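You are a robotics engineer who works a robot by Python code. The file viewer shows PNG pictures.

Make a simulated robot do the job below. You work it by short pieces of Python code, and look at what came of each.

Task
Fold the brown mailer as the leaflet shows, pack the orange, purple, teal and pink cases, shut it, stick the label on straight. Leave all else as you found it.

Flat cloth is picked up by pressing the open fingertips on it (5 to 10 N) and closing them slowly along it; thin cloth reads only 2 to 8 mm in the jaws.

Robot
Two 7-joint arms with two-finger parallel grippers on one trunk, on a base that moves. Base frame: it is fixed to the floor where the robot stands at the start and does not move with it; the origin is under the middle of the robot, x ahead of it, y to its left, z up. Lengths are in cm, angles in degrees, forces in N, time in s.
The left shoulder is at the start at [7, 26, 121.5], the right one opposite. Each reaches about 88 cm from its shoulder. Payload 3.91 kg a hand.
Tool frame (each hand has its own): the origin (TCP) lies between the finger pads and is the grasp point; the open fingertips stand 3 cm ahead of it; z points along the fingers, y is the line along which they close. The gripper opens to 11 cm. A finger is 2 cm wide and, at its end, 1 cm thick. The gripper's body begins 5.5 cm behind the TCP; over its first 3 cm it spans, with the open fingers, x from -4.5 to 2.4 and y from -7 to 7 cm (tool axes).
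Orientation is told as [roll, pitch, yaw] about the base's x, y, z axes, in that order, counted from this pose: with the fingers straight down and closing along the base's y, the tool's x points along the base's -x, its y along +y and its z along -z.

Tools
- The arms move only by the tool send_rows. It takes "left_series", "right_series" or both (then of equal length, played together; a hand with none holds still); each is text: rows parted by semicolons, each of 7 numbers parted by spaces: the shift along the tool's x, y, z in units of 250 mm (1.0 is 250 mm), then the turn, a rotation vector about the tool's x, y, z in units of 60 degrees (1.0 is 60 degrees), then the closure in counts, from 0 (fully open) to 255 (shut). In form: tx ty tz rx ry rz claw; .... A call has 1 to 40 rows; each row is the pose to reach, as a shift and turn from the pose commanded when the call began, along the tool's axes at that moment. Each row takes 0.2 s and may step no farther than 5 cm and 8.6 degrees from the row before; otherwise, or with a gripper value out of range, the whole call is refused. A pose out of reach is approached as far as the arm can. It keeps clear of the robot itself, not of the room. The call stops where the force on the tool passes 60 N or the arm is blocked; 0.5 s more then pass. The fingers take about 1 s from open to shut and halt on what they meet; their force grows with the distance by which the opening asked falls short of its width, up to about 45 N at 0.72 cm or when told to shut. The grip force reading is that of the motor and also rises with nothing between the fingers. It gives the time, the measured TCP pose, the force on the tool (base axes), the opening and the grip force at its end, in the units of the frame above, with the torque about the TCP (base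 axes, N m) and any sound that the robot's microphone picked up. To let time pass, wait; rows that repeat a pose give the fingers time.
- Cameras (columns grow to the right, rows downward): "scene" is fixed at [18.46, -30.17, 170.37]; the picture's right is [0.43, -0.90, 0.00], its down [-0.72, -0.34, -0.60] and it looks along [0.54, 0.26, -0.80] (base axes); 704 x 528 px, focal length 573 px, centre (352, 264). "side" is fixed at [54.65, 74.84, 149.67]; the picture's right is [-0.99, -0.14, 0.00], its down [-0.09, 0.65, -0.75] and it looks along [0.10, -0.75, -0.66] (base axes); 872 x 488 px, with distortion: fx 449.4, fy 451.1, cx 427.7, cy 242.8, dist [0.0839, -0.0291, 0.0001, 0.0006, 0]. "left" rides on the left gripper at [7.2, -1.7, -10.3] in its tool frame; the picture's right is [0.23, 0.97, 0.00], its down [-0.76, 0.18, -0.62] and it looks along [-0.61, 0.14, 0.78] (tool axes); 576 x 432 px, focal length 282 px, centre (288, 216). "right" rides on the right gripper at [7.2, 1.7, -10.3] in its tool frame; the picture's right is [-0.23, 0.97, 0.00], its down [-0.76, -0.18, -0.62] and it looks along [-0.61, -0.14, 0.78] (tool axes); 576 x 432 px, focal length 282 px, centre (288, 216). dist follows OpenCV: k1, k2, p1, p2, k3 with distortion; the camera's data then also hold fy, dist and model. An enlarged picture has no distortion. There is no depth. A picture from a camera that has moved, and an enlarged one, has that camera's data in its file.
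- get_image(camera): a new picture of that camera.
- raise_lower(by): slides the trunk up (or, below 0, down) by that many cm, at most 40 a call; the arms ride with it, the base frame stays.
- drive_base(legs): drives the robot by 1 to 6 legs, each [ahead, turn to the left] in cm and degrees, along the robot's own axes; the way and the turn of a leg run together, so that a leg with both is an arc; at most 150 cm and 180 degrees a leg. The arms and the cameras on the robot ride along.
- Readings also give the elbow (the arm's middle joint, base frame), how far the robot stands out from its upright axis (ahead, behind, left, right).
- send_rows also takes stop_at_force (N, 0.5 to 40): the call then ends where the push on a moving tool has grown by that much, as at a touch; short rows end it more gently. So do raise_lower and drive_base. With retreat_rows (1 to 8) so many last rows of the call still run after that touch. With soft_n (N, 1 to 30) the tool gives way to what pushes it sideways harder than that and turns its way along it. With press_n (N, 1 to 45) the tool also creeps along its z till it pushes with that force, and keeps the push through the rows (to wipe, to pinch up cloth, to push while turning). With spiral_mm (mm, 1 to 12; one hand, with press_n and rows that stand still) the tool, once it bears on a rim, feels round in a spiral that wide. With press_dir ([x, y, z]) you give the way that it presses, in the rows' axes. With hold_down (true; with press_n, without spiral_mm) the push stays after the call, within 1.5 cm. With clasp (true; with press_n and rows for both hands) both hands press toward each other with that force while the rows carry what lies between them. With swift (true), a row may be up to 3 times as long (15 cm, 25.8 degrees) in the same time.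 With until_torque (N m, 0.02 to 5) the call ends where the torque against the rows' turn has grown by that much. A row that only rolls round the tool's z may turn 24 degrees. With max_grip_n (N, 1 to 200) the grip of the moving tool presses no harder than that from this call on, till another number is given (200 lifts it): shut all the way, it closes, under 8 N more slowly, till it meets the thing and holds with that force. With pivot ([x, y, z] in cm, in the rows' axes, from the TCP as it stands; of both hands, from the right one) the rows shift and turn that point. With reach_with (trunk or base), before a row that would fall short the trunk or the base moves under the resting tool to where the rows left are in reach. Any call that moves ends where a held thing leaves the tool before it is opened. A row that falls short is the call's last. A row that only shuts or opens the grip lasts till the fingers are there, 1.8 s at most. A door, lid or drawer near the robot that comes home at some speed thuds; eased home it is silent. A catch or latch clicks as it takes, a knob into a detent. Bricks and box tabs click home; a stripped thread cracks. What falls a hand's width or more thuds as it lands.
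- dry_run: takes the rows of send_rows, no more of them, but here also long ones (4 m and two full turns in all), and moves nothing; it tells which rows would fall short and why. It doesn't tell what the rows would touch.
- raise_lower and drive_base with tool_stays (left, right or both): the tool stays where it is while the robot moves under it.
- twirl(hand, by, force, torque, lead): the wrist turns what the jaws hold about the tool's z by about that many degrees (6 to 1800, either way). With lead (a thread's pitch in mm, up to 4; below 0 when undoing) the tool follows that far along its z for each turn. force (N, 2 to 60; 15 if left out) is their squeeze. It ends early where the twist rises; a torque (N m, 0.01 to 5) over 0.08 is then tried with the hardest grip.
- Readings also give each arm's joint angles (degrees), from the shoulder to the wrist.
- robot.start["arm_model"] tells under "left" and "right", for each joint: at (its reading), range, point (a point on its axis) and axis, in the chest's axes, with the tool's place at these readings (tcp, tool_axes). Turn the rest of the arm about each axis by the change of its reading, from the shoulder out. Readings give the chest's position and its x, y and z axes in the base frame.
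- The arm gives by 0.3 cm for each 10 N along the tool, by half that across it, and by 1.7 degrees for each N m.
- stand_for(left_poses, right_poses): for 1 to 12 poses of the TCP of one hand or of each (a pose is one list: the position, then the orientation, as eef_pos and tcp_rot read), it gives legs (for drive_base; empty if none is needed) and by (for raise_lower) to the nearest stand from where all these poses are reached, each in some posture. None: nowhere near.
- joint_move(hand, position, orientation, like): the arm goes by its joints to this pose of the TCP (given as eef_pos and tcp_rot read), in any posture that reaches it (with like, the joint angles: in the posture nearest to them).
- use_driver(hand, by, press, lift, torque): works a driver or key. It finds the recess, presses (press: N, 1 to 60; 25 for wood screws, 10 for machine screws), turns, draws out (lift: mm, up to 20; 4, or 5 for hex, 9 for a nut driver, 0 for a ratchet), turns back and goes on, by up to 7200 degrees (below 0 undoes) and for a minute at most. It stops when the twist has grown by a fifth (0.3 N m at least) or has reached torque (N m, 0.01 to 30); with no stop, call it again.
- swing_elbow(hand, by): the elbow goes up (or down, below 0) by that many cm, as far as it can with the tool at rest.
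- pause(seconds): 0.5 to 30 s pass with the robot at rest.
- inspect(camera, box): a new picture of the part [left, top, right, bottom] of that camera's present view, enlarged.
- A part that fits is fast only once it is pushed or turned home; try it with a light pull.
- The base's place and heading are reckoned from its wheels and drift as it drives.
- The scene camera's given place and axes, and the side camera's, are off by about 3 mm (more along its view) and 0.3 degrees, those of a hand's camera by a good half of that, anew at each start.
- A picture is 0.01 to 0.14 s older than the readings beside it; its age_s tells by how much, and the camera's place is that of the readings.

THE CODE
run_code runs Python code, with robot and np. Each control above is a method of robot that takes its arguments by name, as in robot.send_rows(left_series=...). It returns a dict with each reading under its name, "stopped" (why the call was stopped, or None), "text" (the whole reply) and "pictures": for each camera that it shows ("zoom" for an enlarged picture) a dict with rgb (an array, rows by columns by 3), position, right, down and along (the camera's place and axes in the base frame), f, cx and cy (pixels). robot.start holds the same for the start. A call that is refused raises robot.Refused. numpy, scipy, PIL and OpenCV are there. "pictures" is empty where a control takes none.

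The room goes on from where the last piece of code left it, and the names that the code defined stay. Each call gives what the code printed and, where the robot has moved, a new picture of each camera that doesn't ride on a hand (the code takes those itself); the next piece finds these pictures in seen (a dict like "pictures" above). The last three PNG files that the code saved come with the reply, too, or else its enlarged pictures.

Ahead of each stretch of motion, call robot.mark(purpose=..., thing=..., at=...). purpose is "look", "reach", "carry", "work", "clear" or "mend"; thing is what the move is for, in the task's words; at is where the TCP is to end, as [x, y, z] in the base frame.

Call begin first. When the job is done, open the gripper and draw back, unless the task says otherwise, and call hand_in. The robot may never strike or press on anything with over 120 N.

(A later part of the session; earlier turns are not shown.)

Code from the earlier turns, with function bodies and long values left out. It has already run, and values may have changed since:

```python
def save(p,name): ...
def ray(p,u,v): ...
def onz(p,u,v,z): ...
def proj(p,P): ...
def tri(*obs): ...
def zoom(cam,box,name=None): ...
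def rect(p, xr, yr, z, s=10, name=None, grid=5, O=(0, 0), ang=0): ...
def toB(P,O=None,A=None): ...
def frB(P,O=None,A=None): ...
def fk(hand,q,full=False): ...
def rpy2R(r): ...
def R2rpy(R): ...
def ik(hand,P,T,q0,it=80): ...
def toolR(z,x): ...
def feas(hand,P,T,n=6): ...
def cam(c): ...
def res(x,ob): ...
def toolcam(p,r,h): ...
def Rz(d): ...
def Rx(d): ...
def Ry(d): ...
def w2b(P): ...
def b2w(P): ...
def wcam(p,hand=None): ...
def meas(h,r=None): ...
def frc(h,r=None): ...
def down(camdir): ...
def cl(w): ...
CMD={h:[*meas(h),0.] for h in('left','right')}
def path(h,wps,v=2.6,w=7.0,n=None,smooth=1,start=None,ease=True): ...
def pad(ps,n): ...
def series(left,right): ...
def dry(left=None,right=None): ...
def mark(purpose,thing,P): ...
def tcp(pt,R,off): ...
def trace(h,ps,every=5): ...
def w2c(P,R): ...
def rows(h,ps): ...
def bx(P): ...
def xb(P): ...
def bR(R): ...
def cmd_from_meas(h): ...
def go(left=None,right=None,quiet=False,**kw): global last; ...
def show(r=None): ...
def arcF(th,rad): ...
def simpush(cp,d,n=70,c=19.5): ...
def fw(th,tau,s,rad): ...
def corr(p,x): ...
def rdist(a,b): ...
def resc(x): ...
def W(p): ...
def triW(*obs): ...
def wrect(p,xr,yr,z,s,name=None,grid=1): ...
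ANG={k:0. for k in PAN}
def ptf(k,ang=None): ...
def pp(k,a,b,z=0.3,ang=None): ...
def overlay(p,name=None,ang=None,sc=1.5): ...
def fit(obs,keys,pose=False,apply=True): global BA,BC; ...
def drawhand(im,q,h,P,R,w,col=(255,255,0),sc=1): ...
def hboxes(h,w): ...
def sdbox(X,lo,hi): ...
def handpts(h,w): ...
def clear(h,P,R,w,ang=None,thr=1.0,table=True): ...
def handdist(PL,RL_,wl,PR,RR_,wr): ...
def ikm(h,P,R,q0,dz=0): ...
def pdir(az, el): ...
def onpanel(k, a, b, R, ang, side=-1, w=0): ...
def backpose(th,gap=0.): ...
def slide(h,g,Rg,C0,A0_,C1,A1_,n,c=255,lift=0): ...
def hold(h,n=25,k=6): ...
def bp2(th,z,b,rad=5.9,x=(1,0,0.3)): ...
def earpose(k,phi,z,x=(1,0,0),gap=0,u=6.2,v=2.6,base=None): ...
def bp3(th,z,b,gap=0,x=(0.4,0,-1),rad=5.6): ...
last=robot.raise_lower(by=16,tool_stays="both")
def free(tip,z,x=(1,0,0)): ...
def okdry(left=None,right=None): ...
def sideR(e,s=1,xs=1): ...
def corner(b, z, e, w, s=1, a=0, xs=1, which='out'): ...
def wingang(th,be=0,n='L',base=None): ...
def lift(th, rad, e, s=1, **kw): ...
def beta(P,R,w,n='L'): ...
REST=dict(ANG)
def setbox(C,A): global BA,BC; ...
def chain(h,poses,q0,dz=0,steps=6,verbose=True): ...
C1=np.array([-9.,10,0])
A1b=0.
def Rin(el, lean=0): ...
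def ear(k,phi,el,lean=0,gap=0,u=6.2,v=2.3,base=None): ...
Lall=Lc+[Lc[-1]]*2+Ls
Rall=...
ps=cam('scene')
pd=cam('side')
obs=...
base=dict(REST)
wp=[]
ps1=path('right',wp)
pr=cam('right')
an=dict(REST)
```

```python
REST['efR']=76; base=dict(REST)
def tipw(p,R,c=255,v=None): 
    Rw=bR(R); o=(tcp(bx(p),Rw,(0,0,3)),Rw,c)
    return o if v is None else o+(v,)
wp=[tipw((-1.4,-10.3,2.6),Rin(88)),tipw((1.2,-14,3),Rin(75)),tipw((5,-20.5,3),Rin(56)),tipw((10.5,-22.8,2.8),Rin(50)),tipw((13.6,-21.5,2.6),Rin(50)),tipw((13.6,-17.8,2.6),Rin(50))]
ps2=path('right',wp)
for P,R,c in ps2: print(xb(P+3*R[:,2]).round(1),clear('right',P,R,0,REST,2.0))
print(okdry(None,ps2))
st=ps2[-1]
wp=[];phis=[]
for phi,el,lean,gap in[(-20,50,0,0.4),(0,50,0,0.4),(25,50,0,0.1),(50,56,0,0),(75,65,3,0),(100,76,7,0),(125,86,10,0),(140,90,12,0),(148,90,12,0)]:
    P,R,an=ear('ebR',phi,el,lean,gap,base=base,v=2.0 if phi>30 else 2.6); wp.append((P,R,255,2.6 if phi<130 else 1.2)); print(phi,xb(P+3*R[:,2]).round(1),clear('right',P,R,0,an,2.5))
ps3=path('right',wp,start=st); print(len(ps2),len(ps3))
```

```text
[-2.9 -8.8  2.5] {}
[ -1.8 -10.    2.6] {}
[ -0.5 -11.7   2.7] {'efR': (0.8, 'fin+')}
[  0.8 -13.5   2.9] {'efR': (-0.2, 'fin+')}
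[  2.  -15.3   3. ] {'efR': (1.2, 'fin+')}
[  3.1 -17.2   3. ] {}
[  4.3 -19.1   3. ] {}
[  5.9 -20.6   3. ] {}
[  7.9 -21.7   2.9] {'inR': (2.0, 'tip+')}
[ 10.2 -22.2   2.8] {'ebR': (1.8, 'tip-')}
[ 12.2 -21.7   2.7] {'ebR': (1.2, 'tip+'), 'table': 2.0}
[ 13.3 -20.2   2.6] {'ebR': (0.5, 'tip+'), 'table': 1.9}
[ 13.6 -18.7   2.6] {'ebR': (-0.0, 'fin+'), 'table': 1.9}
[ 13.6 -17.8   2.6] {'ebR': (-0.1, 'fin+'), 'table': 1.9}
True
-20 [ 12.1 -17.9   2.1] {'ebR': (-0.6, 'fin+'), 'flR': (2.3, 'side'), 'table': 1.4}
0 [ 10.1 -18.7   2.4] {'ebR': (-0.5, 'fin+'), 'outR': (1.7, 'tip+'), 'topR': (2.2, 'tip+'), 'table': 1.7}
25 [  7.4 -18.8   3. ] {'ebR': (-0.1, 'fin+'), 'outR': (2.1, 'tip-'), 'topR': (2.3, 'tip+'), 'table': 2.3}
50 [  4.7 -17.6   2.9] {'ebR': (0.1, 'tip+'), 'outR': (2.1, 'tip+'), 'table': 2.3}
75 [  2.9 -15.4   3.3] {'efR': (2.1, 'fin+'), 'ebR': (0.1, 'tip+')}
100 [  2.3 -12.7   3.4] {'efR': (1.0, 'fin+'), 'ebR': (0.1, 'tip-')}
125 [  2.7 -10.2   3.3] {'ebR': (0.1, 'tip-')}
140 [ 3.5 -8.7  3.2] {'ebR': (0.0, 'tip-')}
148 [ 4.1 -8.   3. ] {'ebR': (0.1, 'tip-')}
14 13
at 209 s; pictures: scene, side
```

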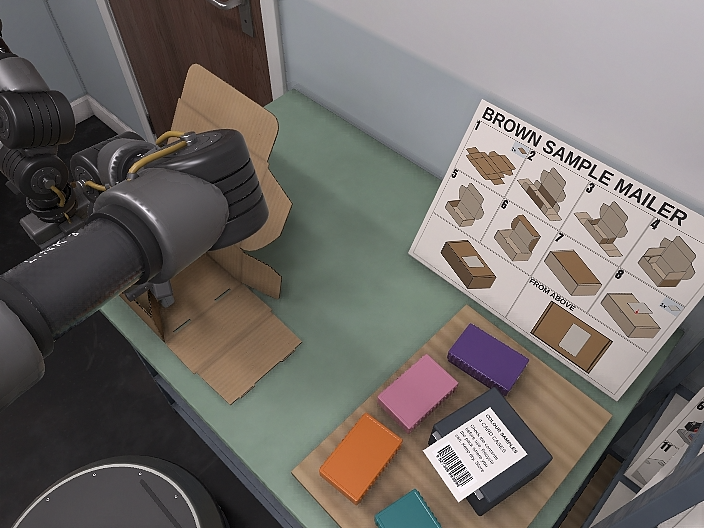

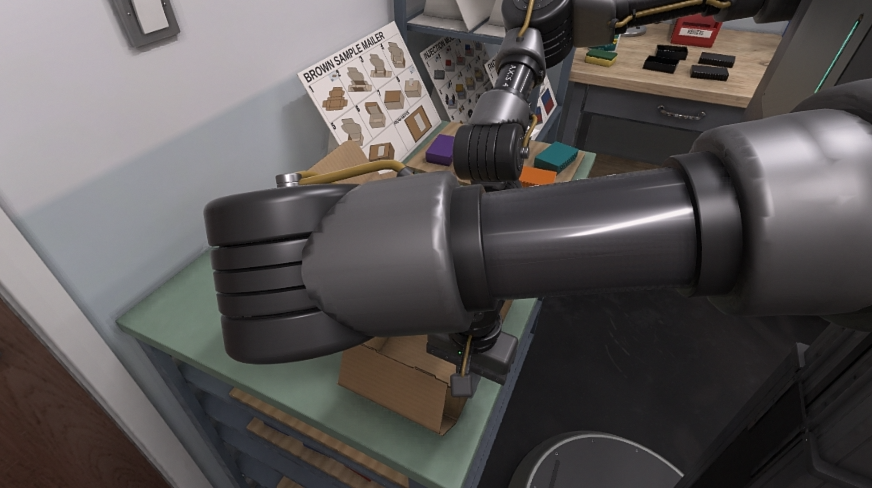

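```python
wp0=[tipw((-1.0,-10.0,2.6),Rin(88)),tipw((2.2,-13.5,3),Rin(75)),tipw((5.5,-20.5,3),Rin(56)),tipw((10.5,-23.2,2.8),Rin(50)),tipw((14.4,-22,2.7),Rin(50)),tipw((14.2,-17.8,2.7),Rin(50))]
wp[0]=(wp[0][0]+[0,0,0.5],)+wp[0][1:]; wp[1]=(wp[1][0]+[0,0,0.3],)+wp[1][1:]
psA=path('right',wp0+wp)
for P,R,c in psA[:17]: print(xb(P+3*R[:,2]).round(1),clear('right',P,R,0,REST,2.0,False))
if okdry(None,psA):
    mark('work','brown mailer: right back ear',psA[-1][0])
    r=go(None,psA)
    pr=cam('right'); an=dict(REST);an['ebR']=148; overlay(pr,'r.png',an)
```

```text
[-2.8 -8.7  2.5] {}
[-1.5 -9.8  2.6] {}
[  0.1 -11.3   2.7] {'efR': (1.3, 'fin+')}
[  1.6 -13.    2.9] {'efR': (0.7, 'fin+')}
[  2.8 -15.    3. ] {'efR': (1.9, 'fin+')}
[  3.9 -17.    3. ] {}
[  5. -19.   3.] {}
[  6.5 -20.7   3. ] {}
[  8.5 -22.1   2.9] {'inR': (2.0, 'tip+')}
[ 10.7 -22.7   2.8] {}
[ 12.8 -22.2   2.7] {'ebR': (1.6, 'tip+')}
[ 14.  -20.5   2.7] {'ebR': (1.2, 'tip+')}
[ 13.7 -18.8   2.7] {'ebR': (0.1, 'fin+')}
[ 12.  -18.2   2.6] {'ebR': (-0.6, 'tip+')}
[  9.7 -18.5   2.8] {'ebR': (0.1, 'tip-'), 'outR': (1.9, 'tip+')}
[  7.3 -18.4   3. ] {}
[  5.1 -17.6   3. ] {}
left box [-8.17  9.09  5.96] err [0.01 0.01 0.32] rerr [ 0.6  0.2 -0.1] F [ 0.6  1.3 10.5] T [0.58 0.01 0.11] w 0.25 gf 45.0 q [79, 26, -122, 119, -62, -25, 90]
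right box [ 3.44 -8.07  5.98] err [-0.06 -0.04  0.01] rerr [ 0.3 -0.2 -0.1] F [-1.4 -0.6  0.5] T [-0.03 -0.02  0.01] w 0.0 gf 32.9 q [79, -8, -117, 82, -64, -20, 92]
t 215.4 chest z 137.5 stopped:  []
at 215 s; pictures: scene, side, r.png
```

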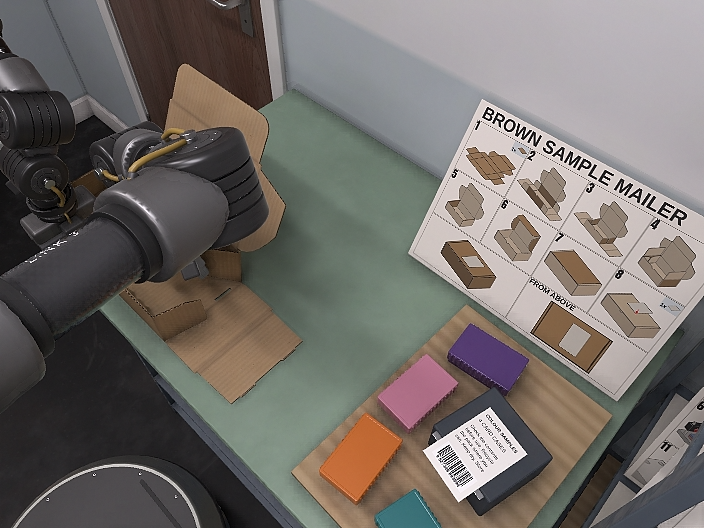

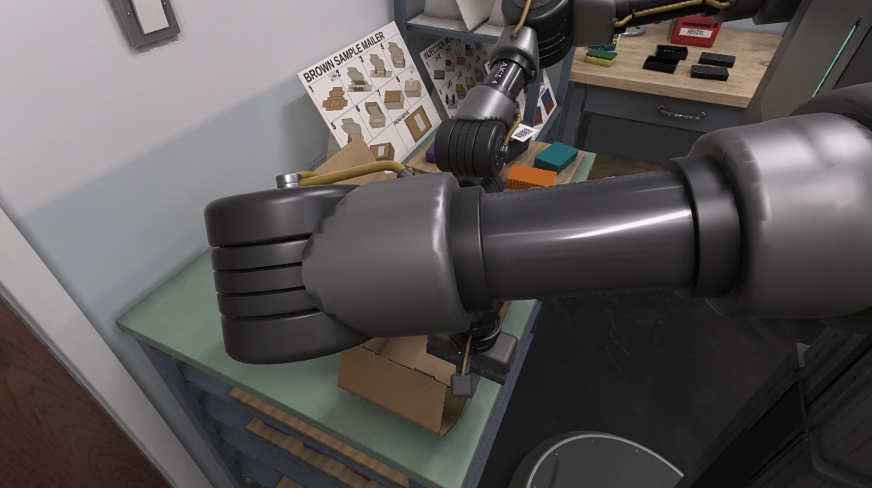

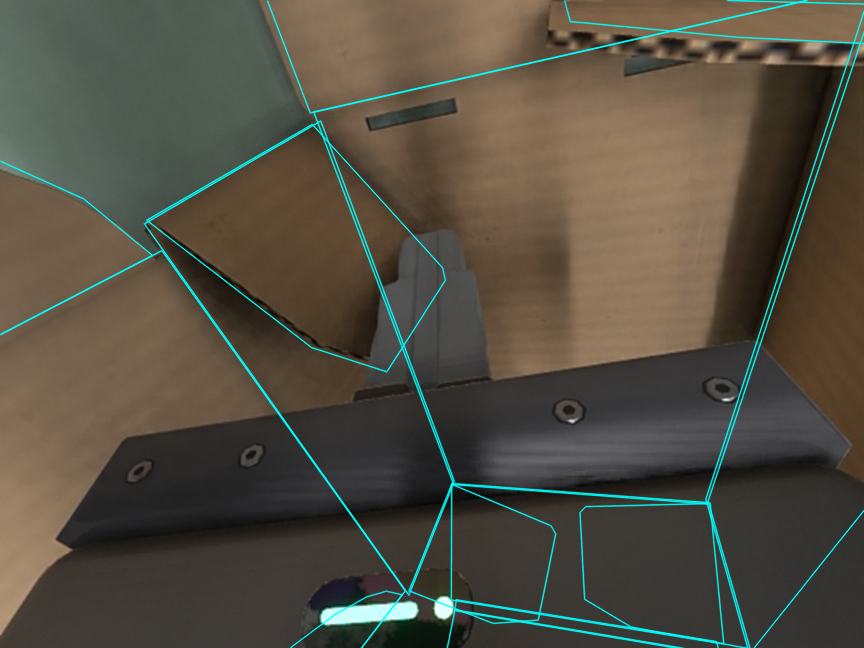

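```python
REST['ebR']=74
wp=[tipw((2.6,-9.8,5.5),Rin(90,9),255),tipw((1.6,-11.2,9.0),Rin(90,4),255),tipw((0.9,-12.6,10.8),Rin(90,1),cl(3)),tipw((0.5,-13.5,10.0),Rin(90),cl(8.4))]
psB=path('right',wp,v=2.2)
for P,R,c in psB: print(xb(P+3*R[:,2]).round(1),round(11*(1-c/255),1),clear('right',P,R,11*(1-c/255),REST,2.0,False))
if okdry(None,psB):
    mark('reach','brown mailer: right ears',psB[-1][0])
    r=go(None,psB)
    pr=cam('right'); overlay(pr,'r.png',REST)
```

```text
[ 3.8 -8.4  3.6] 0.0 {}
[ 3.2 -9.1  4.7] 0.0 {}
[  2.5 -10.    6.2] 0.0 {}
[  1.9 -10.9   8. ] 0.0 {}
[  1.3 -11.7   9.5] 1.2 {}
[  0.9 -12.6  10.4] 3.6 {}
[  0.7 -13.1  10.4] 6.0 {}
[  0.6 -13.3  10.1] 7.8 {'ebR': (1.8, 'tip-')}
[  0.5 -13.5  10. ] 8.4 {'ebR': (1.7, 'tip-')}
left box [-8.17  9.09  5.95] err [0.01 0.01 0.31] rerr [ 1.   0.3 -0.4] F [-1.4  1.2 12.5] T [0.59 0.01 0.19] w 0.24 gf 44.8 q [79, 25, -122, 119, -62, -25, 90]
right box [  0.61 -13.56  12.91] err [ 0.11 -0.06 -0.09] rerr [-0.1 -0.4 -0.3] F [-0.8 -0.1  0.1] T [-0.    0.01 -0.01] w 8.34 gf 0.2 q [86, 2, -110, 97, -71, -7, 95]
t 217.6 chest z 137.5 stopped:  []
at 218 s; pictures: scene, side, r.png
```

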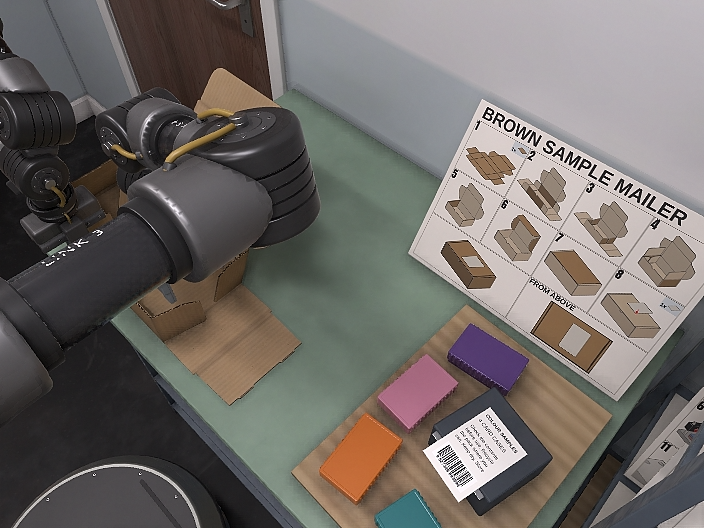

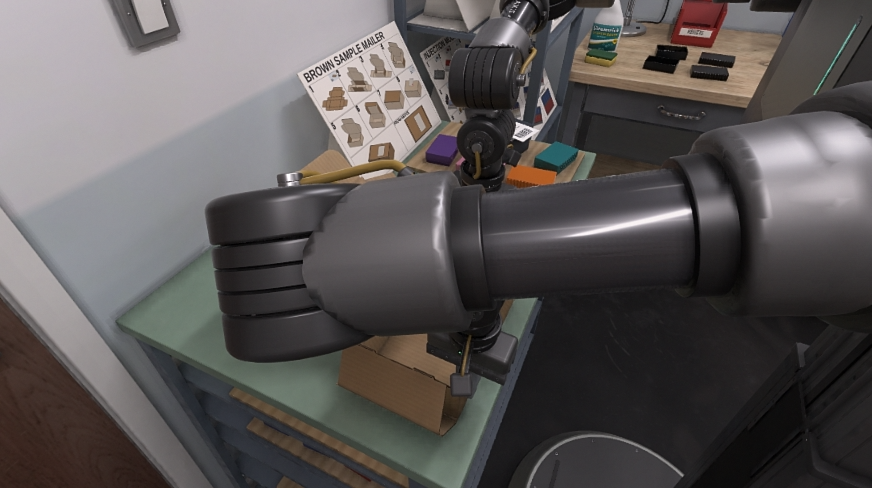

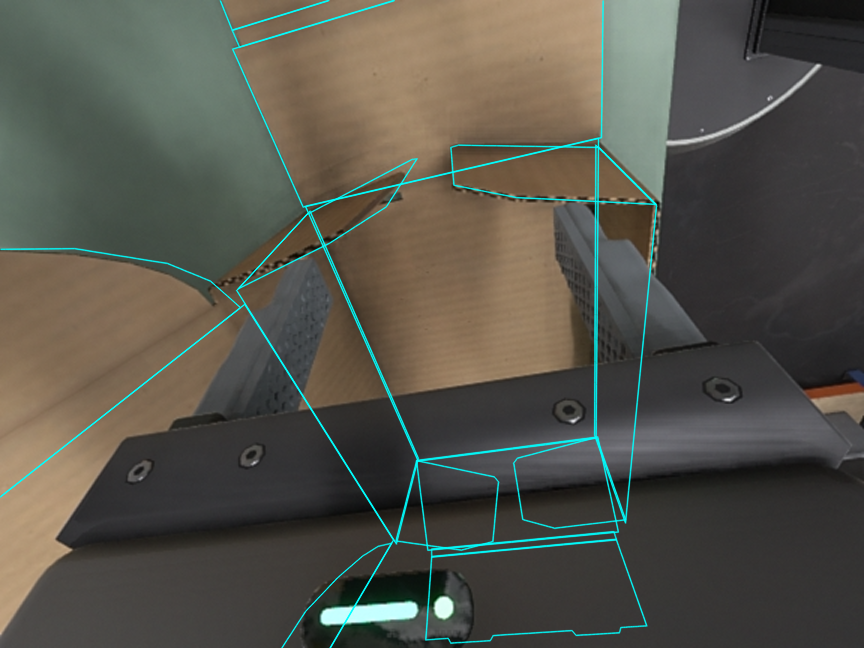

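```python
z=zoom('right',[120,80,340,245],'z.png'); print(z['rgb'].shape)
```

```text
(432, 576, 3)
at 218 s; pictures: z.png
```

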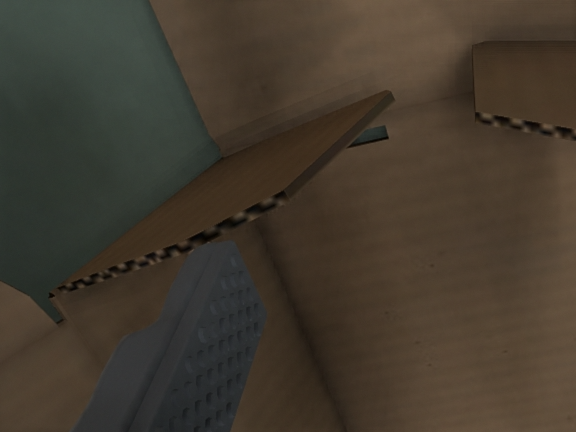

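```python
ANG.update(REST)
obs=[(z,'ebR',(15.7,-12.55,0.18),(52,291)),(z,'ebR',(14.05,-20.2,0.18),(288,198)),(z,'ebR',(8.8,-20.2,0.18),(391,95)),(z,'efR',(-14.05,-20.2,0.18),(477,117)),(z,'efR',(-8.8,-20.2,0.05),(473,45))]
fit(obs,['back','ebR','efR'])
REST.update(ANG)
for u,v in[(0,7.6),(2,7.43),(3,7.34),(4,7.26),(5.25,7.15),(7.65,5.95)]:
    a2=dict(REST);a2['back']=91
    print(u,pp('ebR',8.1+v,-12.55-u,0.18).round(2),pp('ebR',8.1+v,-12.55-u,0.18,a2).round(2),pp('efR',-8.1-v,-12.55-u,0.18).round(2))
overlay(pr,'r.png',REST)
```

```text
{'back': np.float64(66.65), 'ebR': np.float64(76.4), 'efR': np.float64(77.53)} res [0.01 0.05 0.05 0.01 0.03]
0 [ 11.12 -12.57   7.18] [  7.97 -12.57   7.8 ] [ -8.1  -12.57   7.8 ]
2 [  9.26 -13.04   7.79] [  6.03 -13.04   7.6 ] [ -6.15 -13.     7.63]
3 [  8.34 -13.27   8.09] [  5.06 -13.27   7.49] [ -5.18 -13.22   7.54]
4 [  7.41 -13.51   8.4 ] [  4.09 -13.51   7.39] [ -4.2  -13.43   7.46]
5.25 [  6.25 -13.8    8.79] [  2.88 -13.8    7.26] [ -2.98 -13.7    7.35]
7.65 [  3.64 -14.37   8.61] [  0.57 -14.37   6.02] [ -0.63 -14.22   6.15]
at 218 s; pictures: r.png
```

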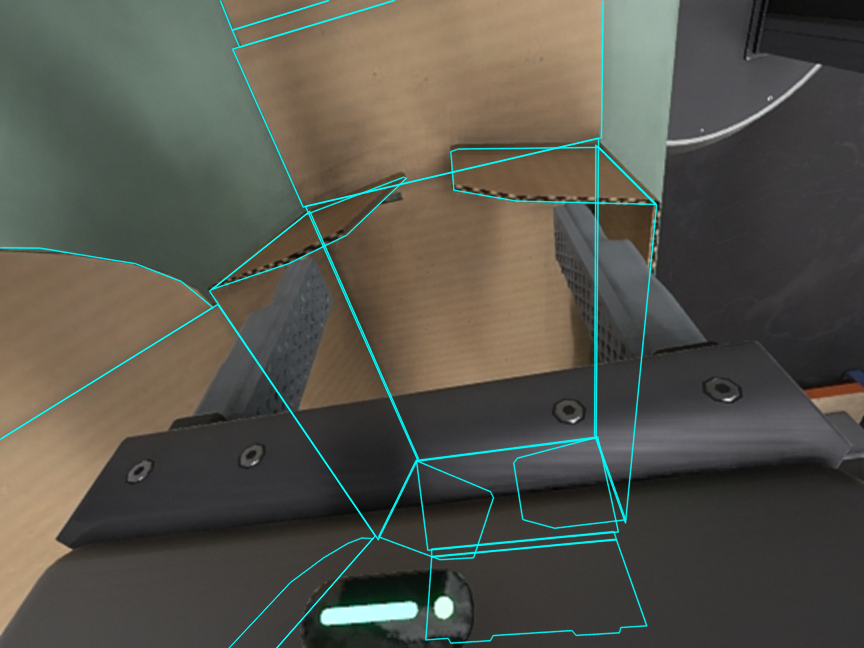

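```python
c=cl(6.8)
wp=[tipw((3.6,-13.3,9.9),Rin(90),cl(7.2)),tipw((5.0,-13.2,9.2),Rin(90),c,1.5),tipw((4.9,-13.2,8.1),Rin(90),c,0.8),tipw((2.6,-13.3,7.9),Rin(90),c,0.8),tipw((0.2,-13.45,7.6),Rin(90),c,0.8)]
psC=path('right',wp,v=2.0,smooth=0)
for P,R,c_ in psC: print(xb(P+3*R[:,2]).round(2),round(11*(1-c_/255),1),clear('right',P,R,11*(1-c_/255),REST,2.0,False))
if okdry(None,psC):
    mark('work','brown mailer: right ears',psC[-1][0])
    r=go(None,psC)
    pr=cam('right'); an=dict(REST); an['back']=88; overlay(pr,'r.png',an)
```

```text
[  1.   -13.47   9.98] 8.2 {'ebR': (1.1, 'tip-')}
[  2.48 -13.37   9.94] 7.6 {'ebR': (1.0, 'tip-')}
[  4.17 -13.26   9.61] 7.0 {'ebR': (1.1, 'tip-')}
[  4.97 -13.2    8.9 ] 6.8 {'ebR': (0.7, 'tip-')}
[  4.9  -13.2    8.12] 6.8 {'back': (1.9, 'tip-'), 'lid': (2.0, 'tip-'), 'ebR': (-0.1, 'tip-')}
[  4.13 -13.23   8.03] 6.8 {'efR': (1.7, 'tip+'), 'ebR': (-0.3, 'tip-')}
[  3.34 -13.27   7.96] 6.8 {'efR': (1.3, 'tip+'), 'ebR': (-0.5, 'tip-')}
[  2.55 -13.3    7.89] 6.8 {'efR': (0.9, 'tip+'), 'ebR': (-0.5, 'tip-')}
[  1.77 -13.35   7.8 ] 6.8 {'efR': (0.4, 'tip+'), 'ebR': (-0.5, 'tip-')}
[  0.99 -13.4    7.7 ] 6.8 {'efR': (0.2, 'tip+'), 'ebR': (-0.4, 'tip-')}
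[  0.4  -13.44   7.62] 6.8 {'efR': (0.1, 'tip+'), 'ebR': (-0.4, 'tip-')}
[  0.2  -13.45   7.6 ] 6.8 {'efR': (0.0, 'tip+'), 'ebR': (-0.4, 'tip-')}
left box [-8.21  9.02  5.82] err [-0.03 -0.07  0.18] rerr [ 0.5  0.3 -0.7] F [-0.  -1.3 10.4] T [ 0.71 -0.05 -0.15] w 0.26 gf 44.5 q [80, 26, -122, 119, -62, -25, 89]
right box [  0.11 -13.72  10.46] err [-0.09 -0.27 -0.14] rerr [-0.  -0.5 -0.3] F [0.6 0.8 0.6] T [ 0.01 -0.06 -0.01] w 6.85 gf 0.3 q [84, 2, -112, 96, -68, -9, 94]
t 220.3 chest z 137.38 stopped:  []
at 220 s; pictures: scene, side, r.png
```

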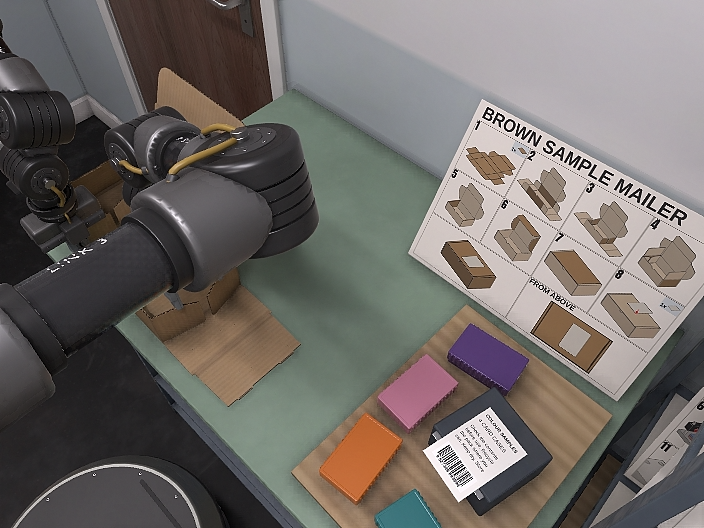

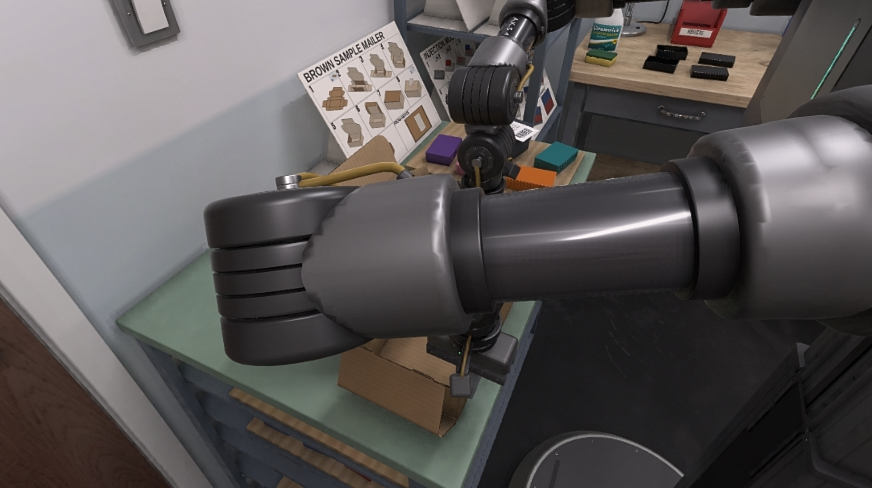

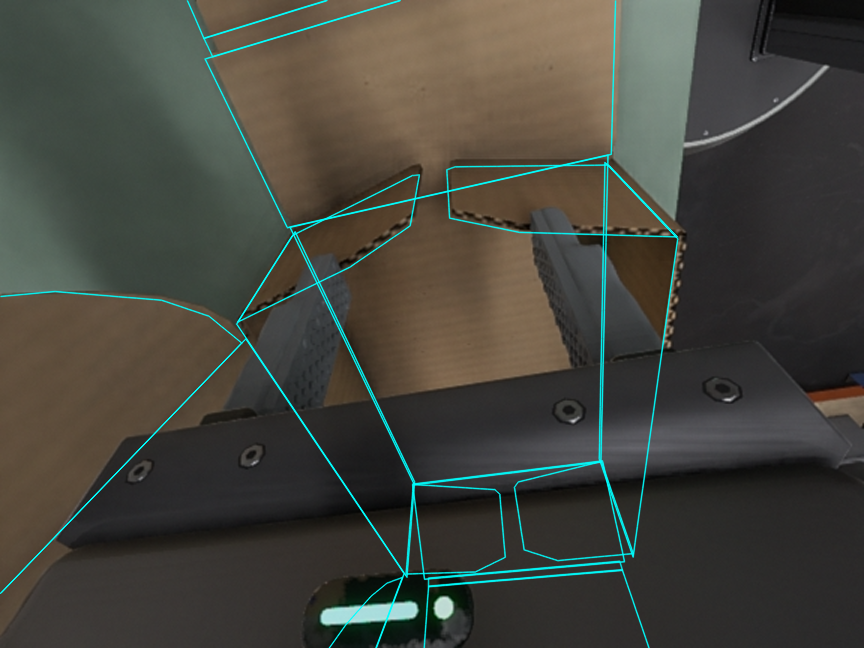

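```python
r=hold('right',16,5)
pr=cam('right'); pl=cam('left'); REST['back']=91; REST['front']=90; ANG.update(REST); overlay(pr,'r.png'); overlay(pl,'l.png')
```

```text
left box [-8.24  9.01  5.81] err [-0.06 -0.07  0.17] rerr [ 0.3  0.1 -0.5] F [ 1.3  2.4 14.7] T [ 0.67 -0.01  0.12] w 0.24 gf 44.2 q [79, 26, -122, 119, -62, -25, 89]
   mean F [ 1.7   1.69 11.49]
right box [  0.17 -13.49  10.41] err [-0.06 -0.02  0.42] rerr [-0.  -0.6 -0.3] F [-3.6 -1.4 13.9] T [-0.02 -0.07 -0.04] w 6.76 gf 0.1 q [83, 2, -112, 95, -69, -9, 94]
   mean F [-2.23 -1.83 13.37]
t 221.6 chest z 137.26 stopped:  []
at 222 s; pictures: scene, side, r.png, l.png
```

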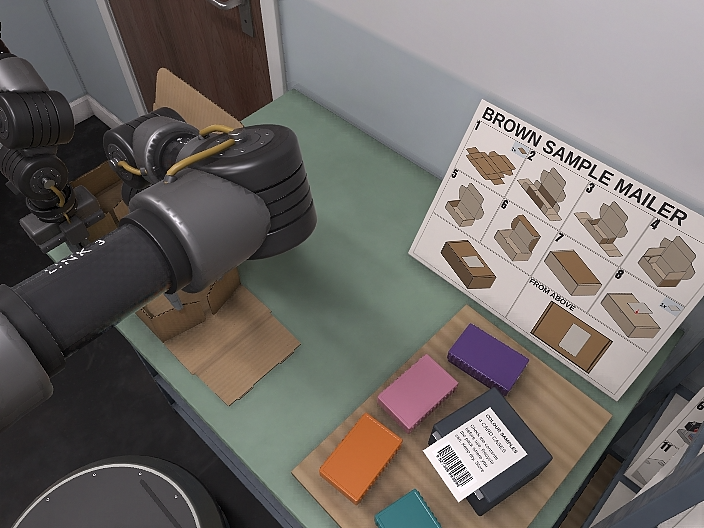

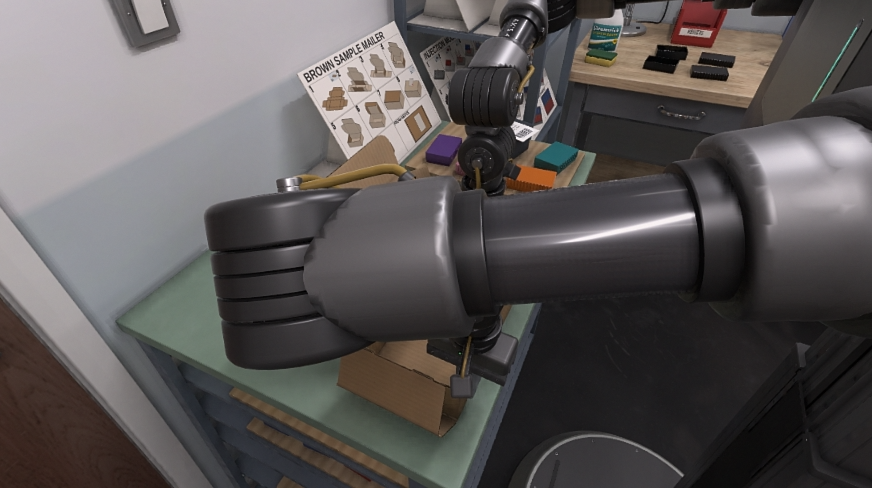

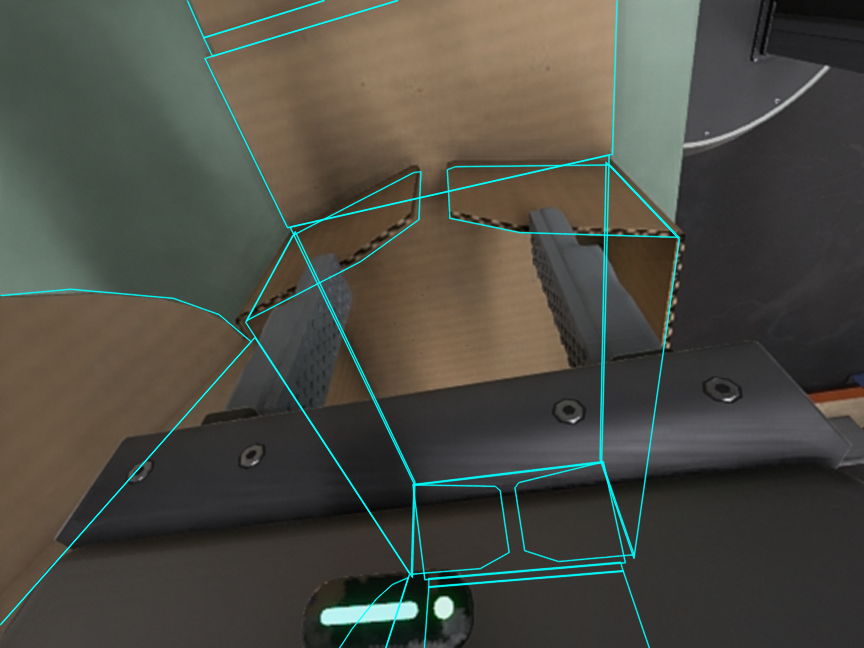

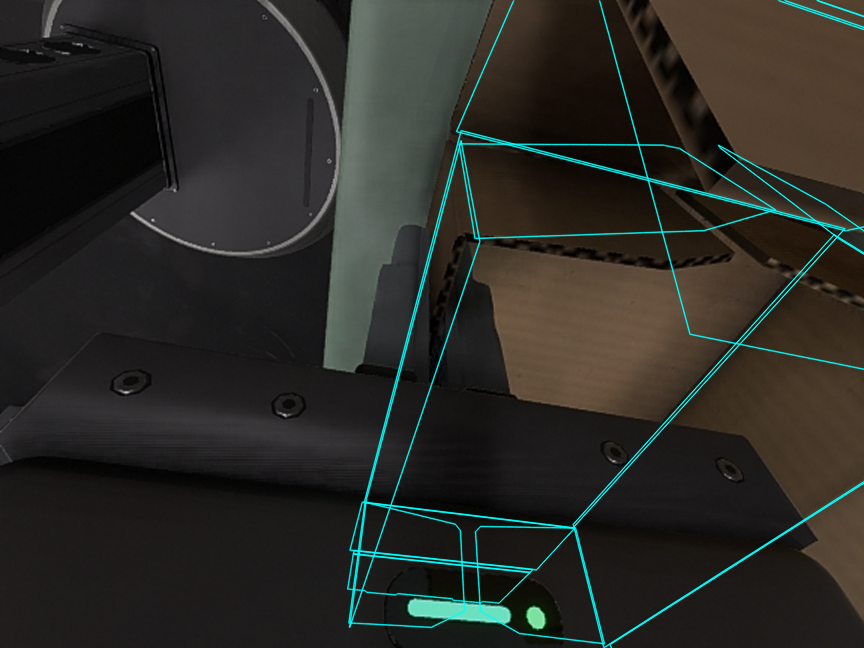

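```python
z=zoom('side',[320,325,520,445],'z.png'); save(pl,'l.png')
```

```text
at 222 s; pictures: z.png, l.png
```

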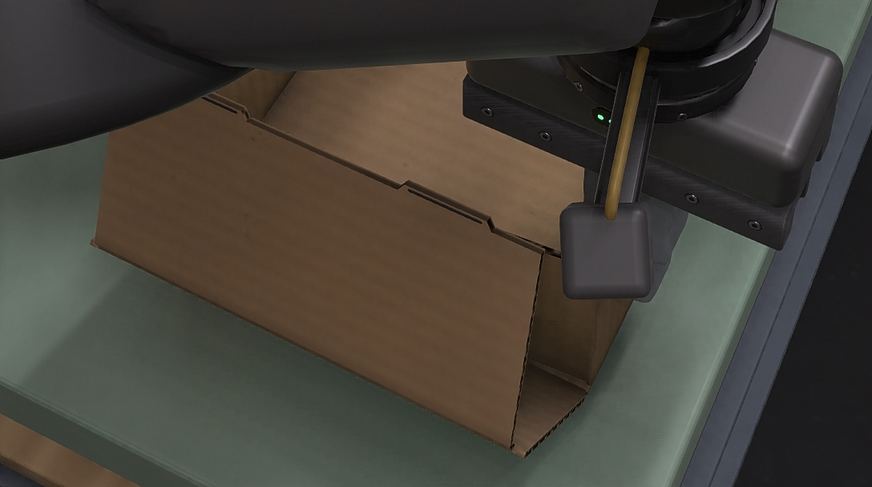

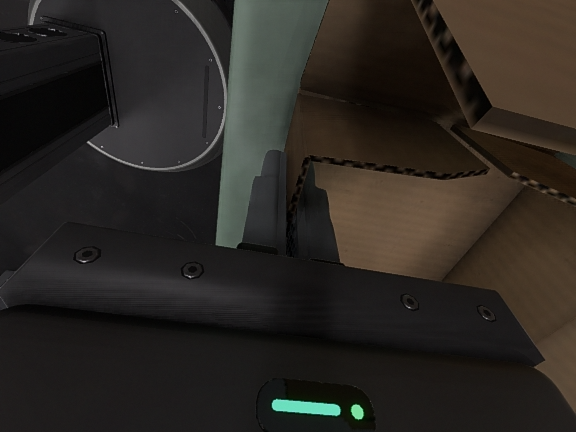

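```python
REST['back']=88; ANG.update(REST)
obs=[(z,'inL',(-7.55,28.85,0.05),(542,255)),(z,'inL',(-7.9,21.3,0.05),(511,447)),(z,'outL',(-8.25,20.65,0.05),(525,457)),(z,'outL',(8.25,20.65,0.05),(90,245)),(z,'outL',(-8.25,12.85,0.18),(586,396)),
 (pl,'inL',(-7.55,28.85,0.05),(492,108)),(pl,'efL',(-14.05,20.2,0.18),(487,171)),(pl,'efL',(-15.7,12.55,0.18),(309,158)),(pl,'ebL',(14.05,20.2,0.18),(520,178)),(pl,'ebL',(8.8,20.2,0.18),(455,126)),
 (pr,'outR',(-8.25,-12.85),(610/1.5,156/1.5)),(pr,'outR',(8.25,-12.85),(290/1.5,228/1.5))]
fit(obs,['outL','topL','inL','efL','ebL'],pose=True)
REST.update(ANG)
for k,ab in [('outL',(0,20.65)),('inL',(0,21.3)),('inL',(0,29.2)),('efL',(-15.7,12.55)),('efL',(-15.25,17.8)),('efL',(-14.05,20.2)),('efL',(-8.8,20.2)),('ebL',(15.7,12.55)),('ebL',(15.25,17.8)),('ebL',(14.05,20.2)),('ebL',(8.8,20.2))]:
    print(k,ab,pp(k,*ab).round(2))
overlay(z,'z.png',REST,1.3); overlay(pl,'l.png',REST)
```

```text
{'outL': np.float64(47.34), 'topL': np.float64(12.31), 'inL': np.float64(50.8), 'efL': np.float64(89.05), 'ebL': np.float64(87.65), 'a': np.float64(-9.37), 'b': np.float64(10.16), 'rot': np.float64(-0.45)} res [0.09 0.17 0.1  0.16 0.18 0.24 0.2  0.17 0.11 0.18 0.15 0.1 ]
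outL (0, 20.65) [ 0.   18.06  6.  ]
inL (0, 21.3) [ 0.   18.37  6.46]
inL (0, 29.2) [ 0.   15.61 13.86]
efL (-15.7, 12.55) [-8.1  12.45  7.8 ]
efL (-15.25, 17.8) [-2.85 12.54  7.35]
efL (-14.05, 20.2) [-0.45 12.58  6.15]
efL (-8.8, 20.2) [-0.45 12.58  0.9 ]
ebL (15.7, 12.55) [ 8.36 12.45  7.8 ]
ebL (15.25, 17.8) [ 3.1  12.66  7.53]
ebL (14.05, 20.2) [ 0.66 12.76  6.41]
ebL (8.8, 20.2) [ 0.48 12.76  1.17]
at 222 s; pictures: z.png, l.png
```

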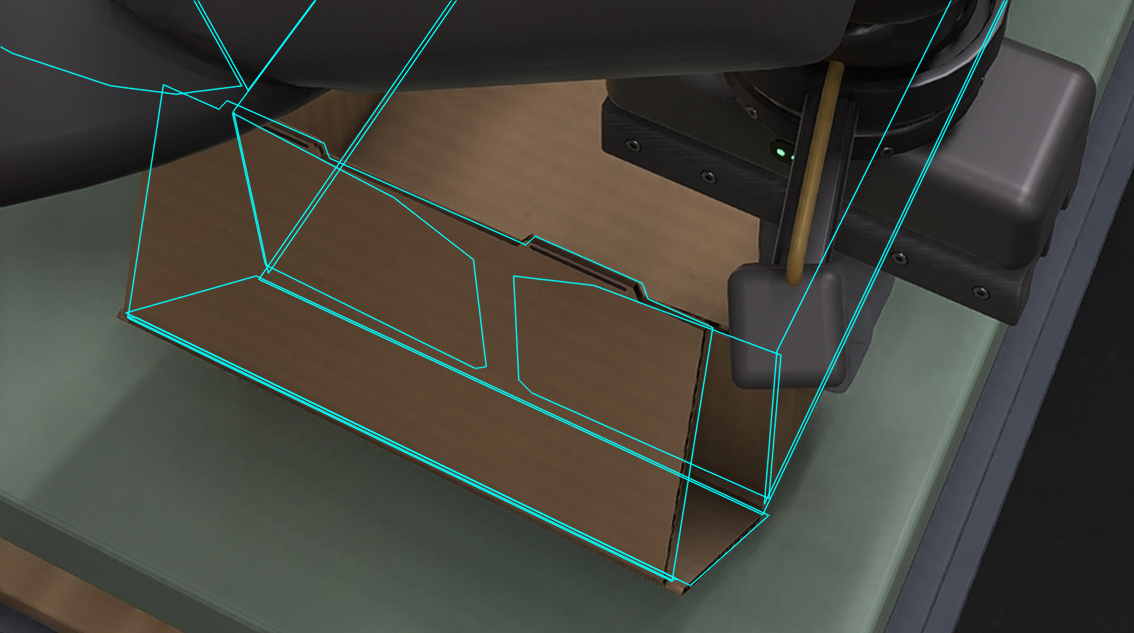

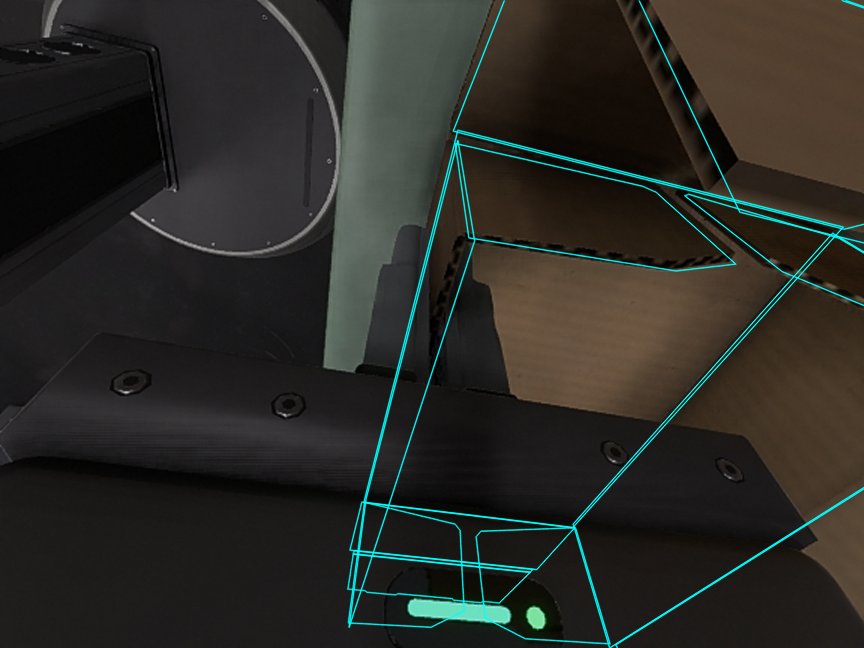

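```python
REST['topL']=28; REST['inL']=35; ANG.update(REST)
PL,RL,cL=CMD['left']; PL=meas('left')[0]-[0,0,0.35]
CMD['left'][0]=PL
aL=-1.0
wp=[(PL+[0,0,0.6],None,cl(2.5),0.4),(PL+[-0.6,0,6.8],None,cl(3)),(bx((-12.5,17,13.5)),bR(Rx(-20)@down(50)),cl(5)),(bx((-8,26.5,10.5)),bR(Rx(-55)@down(15)),cl(6.5)),corner(21.0,4.3,20,6.6,a=aL)]
print(sideR(20).round(2),(Rx(-70)@down(0)).round(2))
psD=path('left',wp)
for P,R,c_ in psD: print(xb(P+3*R[:,2]).round(1),round(11*(1-c_/255),1),clear('left',P,R,11*(1-c_/255),REST,2.0))
print(okdry(psD))
wpE=[corner(17.2,4.2,20,6.6,a=aL),corner(14.9,4.9,24,6.7,a=aL),corner(13.0,5,33,6.8,a=aL),corner(12.98,5,55,6.8,a=aL),corner(12.98,5,75,6.3,a=aL),corner(13,4.9,90,5.8,a=aL),corner(13,3.6,90,4.7,a=aL),corner(13,2.4,90,3,a=aL),corner(13,1.8,90,1.2,a=aL)]
for w_,(th,be) in zip(wpE,[(47,63),(70,70),(90,70),(90,80),(90,100),(90,122),(90,138),(90,158),(90,176)]):
    print(clear('left',w_[0],w_[1],11*(1-w_[2]/255),wingang(th,be),2.0),handdist(w_[0],w_[1],6,*CMD['right'][:2],6.8))
chain('left',[('cur',PL,RL)]+[(str(i),w_[0],w_[1] if w_[1] is not None else RL) for i,w_ in enumerate(wp+wpE)],last['left_joint angles'])
```

```text
[[ 1.    0.    0.  ]
 [ 0.   -0.34 -0.94]
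 [ 0.    0.94 -0.34]] [[ 1.    0.    0.  ]
 [ 0.   -0.34 -0.94]
 [-0.    0.94 -0.34]]
[-8.1  9.   2.6] 0.4 {'front': (0.1, 'fin+'), 'inL': (1.7, 'cam')}
[-8.2  9.   3.1] 1.6 {'front': (0.6, 'tip+')}
[-8.3  9.   4.5] 2.6 {'front': (1.0, 'tip+')}
[-8.5  9.   6.8] 2.8 {'front': (0.9, 'tip+')}
[-8.8  9.3  8.7] 3.0 {'front': (0.9, 'tip+')}
[-9.3 10.1  9.5] 3.3 {'front': (1.4, 'tip+')}
[-9.8 11.1  9.7] 3.6 {'front': (1.6, 'tip+'), 'efL': (1.9, 'tip+')}
[-10.4  12.2   9.9] 3.9 {'front': (1.8, 'tip+'), 'efL': (2.0, 'tip+')}
[-10.9  13.2  10.1] 4.2 {'inL': (1.8, 'fin+')}
[-11.5  14.3  10.3] 4.5 {'inL': (1.3, 'fin+')}
[-12.   15.4  10.5] 4.8 {'inL': (1.0, 'fin+')}
[-12.   16.5  10.5] 5.1 {'inL': (0.7, 'fin+')}
[-11.5  17.5  10.2] 5.3 {'inL': (0.6, 'tip+')}
[-10.9  18.6   9.9] 5.5 {'inL': (0.0, 'tip+')}
[-10.2  19.7   9.7] 5.7 {'inL': (0.7, 'tip+')}
[-9.6 20.9  9.4] 5.9 {'inL': (1.6, 'tip+')}
[-9.  22.   9.2] 6.1 {}
[-8.3 23.   8.9] 6.3 {}
[-7.2 23.3  8.6] 6.5 {}
[-5.3 22.4  8.2] 6.5 {}
[-3.3 21.2  7.9] 6.6 {}
[-1.8 20.3  7.6] 6.6 {}
[-1.  19.9  7.4] 6.6 {'inL': (1.6, 'tip+')}
True
{'outL': (0.4, 'tip-'), 'topL': (1.1, 'tip-'), 'inL': (-0.3, 'tip+')} 24.4
{'outL': (0.2, 'tip-'), 'inL': (0.0, 'tip+')} 21.6
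{'efL': (0.3, 'tip-'), 'ebL': (0.6, 'tip-'), 'outL': (0.0, 'tip-'), 'inL': (0.8, 'tip+')} 18.9
{'efL': (0.3, 'tip-'), 'ebL': (0.6, 'tip-'), 'outL': (0.0, 'tip-'), 'topL': (1.7, 'fin-'), 'inL': (-0.3, 'tip+')} 17.7
{'efL': (0.3, 'tip-'), 'ebL': (0.6, 'tip-'), 'outL': (0.0, 'tip-'), 'topL': (0.8, 'fin-'), 'inL': (-0.4, 'tip+')} 15.7
{'efL': (0.3, 'tip-'), 'ebL': (0.6, 'tip-'), 'outL': (0.0, 'fin-'), 'topL': (0.0, 'fin-'), 'inL': (-0.2, 'tip+')} 13.4
{'efL': (0.3, 'fin-'), 'ebL': (0.6, 'tip-'), 'outL': (0.0, 'fin-'), 'topL': (0.0, 'fin-'), 'inL': (-0.1, 'tip+')} 13.9
{'lid': (1.9, 'cam'), 'efL': (0.3, 'fin-'), 'ebL': (0.6, 'tip-'), 'outL': (0.0, 'fin-'), 'topL': (0.0, 'fin-'), 'inL': (-0.0, 'tip+'), 'flL': (1.9, 'cam')} 14.8
{'floor': (1.5, 'tip+'), 'lid': (1.8, 'cam'), 'efL': (0.3, 'fin-'), 'ebL': (0.5, 'tip-'), 'outL': (0.0, 'fin-'), 'topL': (0.0, 'fin-'), 'inL': (-0.1, 'tip+'), 'flL': (1.8, 'cam'), 'table': 1.7} 15.7
cur True 23 [79, 26, -122, 119, -61, -26, 89]
0 True 22 [80, 26, -122, 120, -62, -25, 90]
1 True 15 [90, 25, -123, 129, -63, -21, 99]
2 True 8 [77, 63, -109, 135, -52, -16, 21]
3 True 13 [49, 74, -87, 97, -36, 38, -53]
4 True 50 [49, 60, -89, 77, -30, 56, -68]
5 True 55 [47, 58, -86, 82, -28, 50, -64]
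6 True 55 [48, 59, -85, 89, -29, 41, -61]
7 True 47 [51, 58, -86, 97, -33, 27, -57]
8 True 37 [65, 54, -96, 107, -42, 2, -44]
9 True 32 [79, 41, -111, 111, -52, -12, -26]
10 True 24 [85, 27, -121, 109, -59, -15, -11]
11 True 23 [82, 29, -119, 108, -61, -16, -14]
12 True 24 [80, 29, -119, 106, -59, -17, -16]
13 True 25 [80, 31, -120, 106, -58, -17, -18]
at 222 s; pictures: scene, side
```

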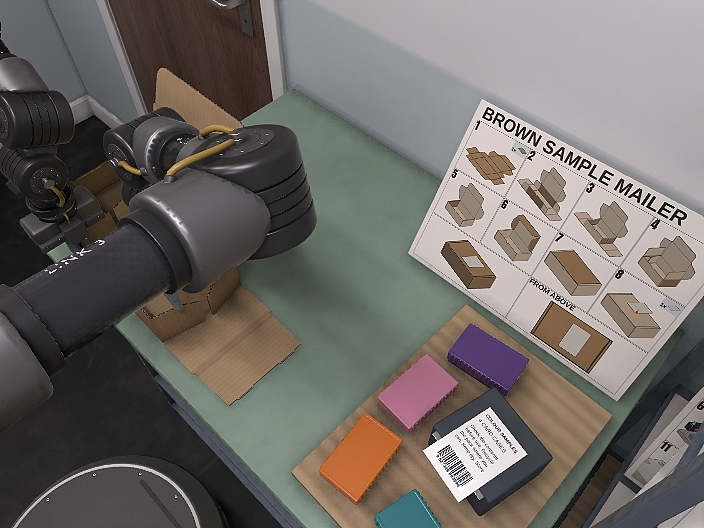

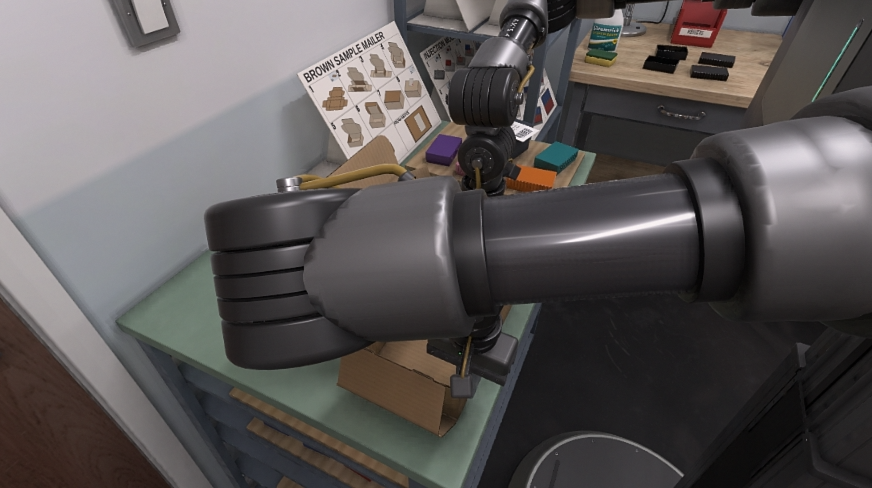

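```python
wp=[(PL+[0,0,0.6],None,cl(2.5),0.4),(PL+[-0.6,0,7.2],None,cl(3)),tipw((-10.5,14.5,15.5),Rx(-14)@down(62),cl(4)),tipw((-8,22.5,15),Rx(-42)@down(28),cl(5.5)),tipw((-3,23,9.5),Rx(-64)@down(6),cl(6.6)),corner(20.6,4.2,20,6.6,a=aL)]
psD=path('left',wp)
for P,R,c_ in psD: print(xb(P+3*R[:,2]).round(1),round(11*(1-c_/255),1),clear('left',P,R,11*(1-c_/255),REST,2.0))
if okdry(psD):
    mark('reach','brown mailer: left side wall',psD[-1][0])
    r=go(psD)
    pl=cam('left'); pd=cam('side'); pr=cam('right'); overlay(pl,'l.png'); overlay(pd,'d.png'); overlay(pr,'r.png')
```

```text
[-8.1  9.   2.6] 0.4 {'front': (0.1, 'fin+'), 'inL': (1.7, 'cam')}
[-8.2  9.   3.1] 1.6 {'front': (0.6, 'tip+')}
[-8.3  9.   4.4] 2.6 {'front': (1.0, 'tip+')}
[-8.5  9.   6.6] 2.8 {'front': (0.9, 'tip+')}
[-8.7  9.3  8.8] 3.0 {'front': (1.1, 'tip+')}
[-9.  10.  10.5] 3.2 {}
[-9.4 11.1 11.8] 3.4 {}
[-9.7 12.2 13.1] 3.6 {}
[-10.1  13.4  14.3] 3.8 {}
[-10.3  14.6  15.2] 4.0 {'inL': (1.9, 'tip+')}
[-10.   15.8  15.4] 4.2 {'inL': (1.8, 'tip+')}
[-9.6 17.  15.3] 4.5 {'inL': (1.9, 'tip+')}
[-9.2 18.2 15.2] 4.7 {}
[-8.8 19.4 15.1] 4.9 {}
[-8.5 20.6 15.1] 5.2 {}
[-8.1 21.7 14.9] 5.4 {}
[-7.3 22.4 14.2] 5.6 {}
[-6.3 22.6 13.2] 5.9 {}
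[-5.2 22.7 12. ] 6.1 {}
[-4.2 22.8 10.8] 6.3 {}
[-3.1 22.5  9.7] 6.6 {}
[-2.1 21.4  8.6] 6.6 {}
[-1.4 20.2  7.8] 6.6 {'inL': (2.0, 'tip+')}
[-1.  19.5  7.3] 6.6 {'inL': (1.2, 'tip+')}
left box [-0.86 22.47  8.43] err [0.14 0.18 0.1 ] rerr [0.3 0.2 0. ] F [ 0.2 -0.2  0.6] T [ 0.01 -0.01 -0.01] w 6.58 gf 0.1 q [58, 59, -110, 78, -7, 58, -54]
right box [  0.23 -13.46  10.41] err [-0.03  0.02  0.42] rerr [ 0.1 -0.7 -0.1] F [-2.4 -1.1 17.4] T [-0.07 -0.14 -0.09] w 6.76 gf 0.1 q [83, 2, -112, 95, -68, -10, 93]
t 227.6 chest z 137.76 stopped:  []
at 228 s; pictures: scene, side, l.png, d.png, r.png
```

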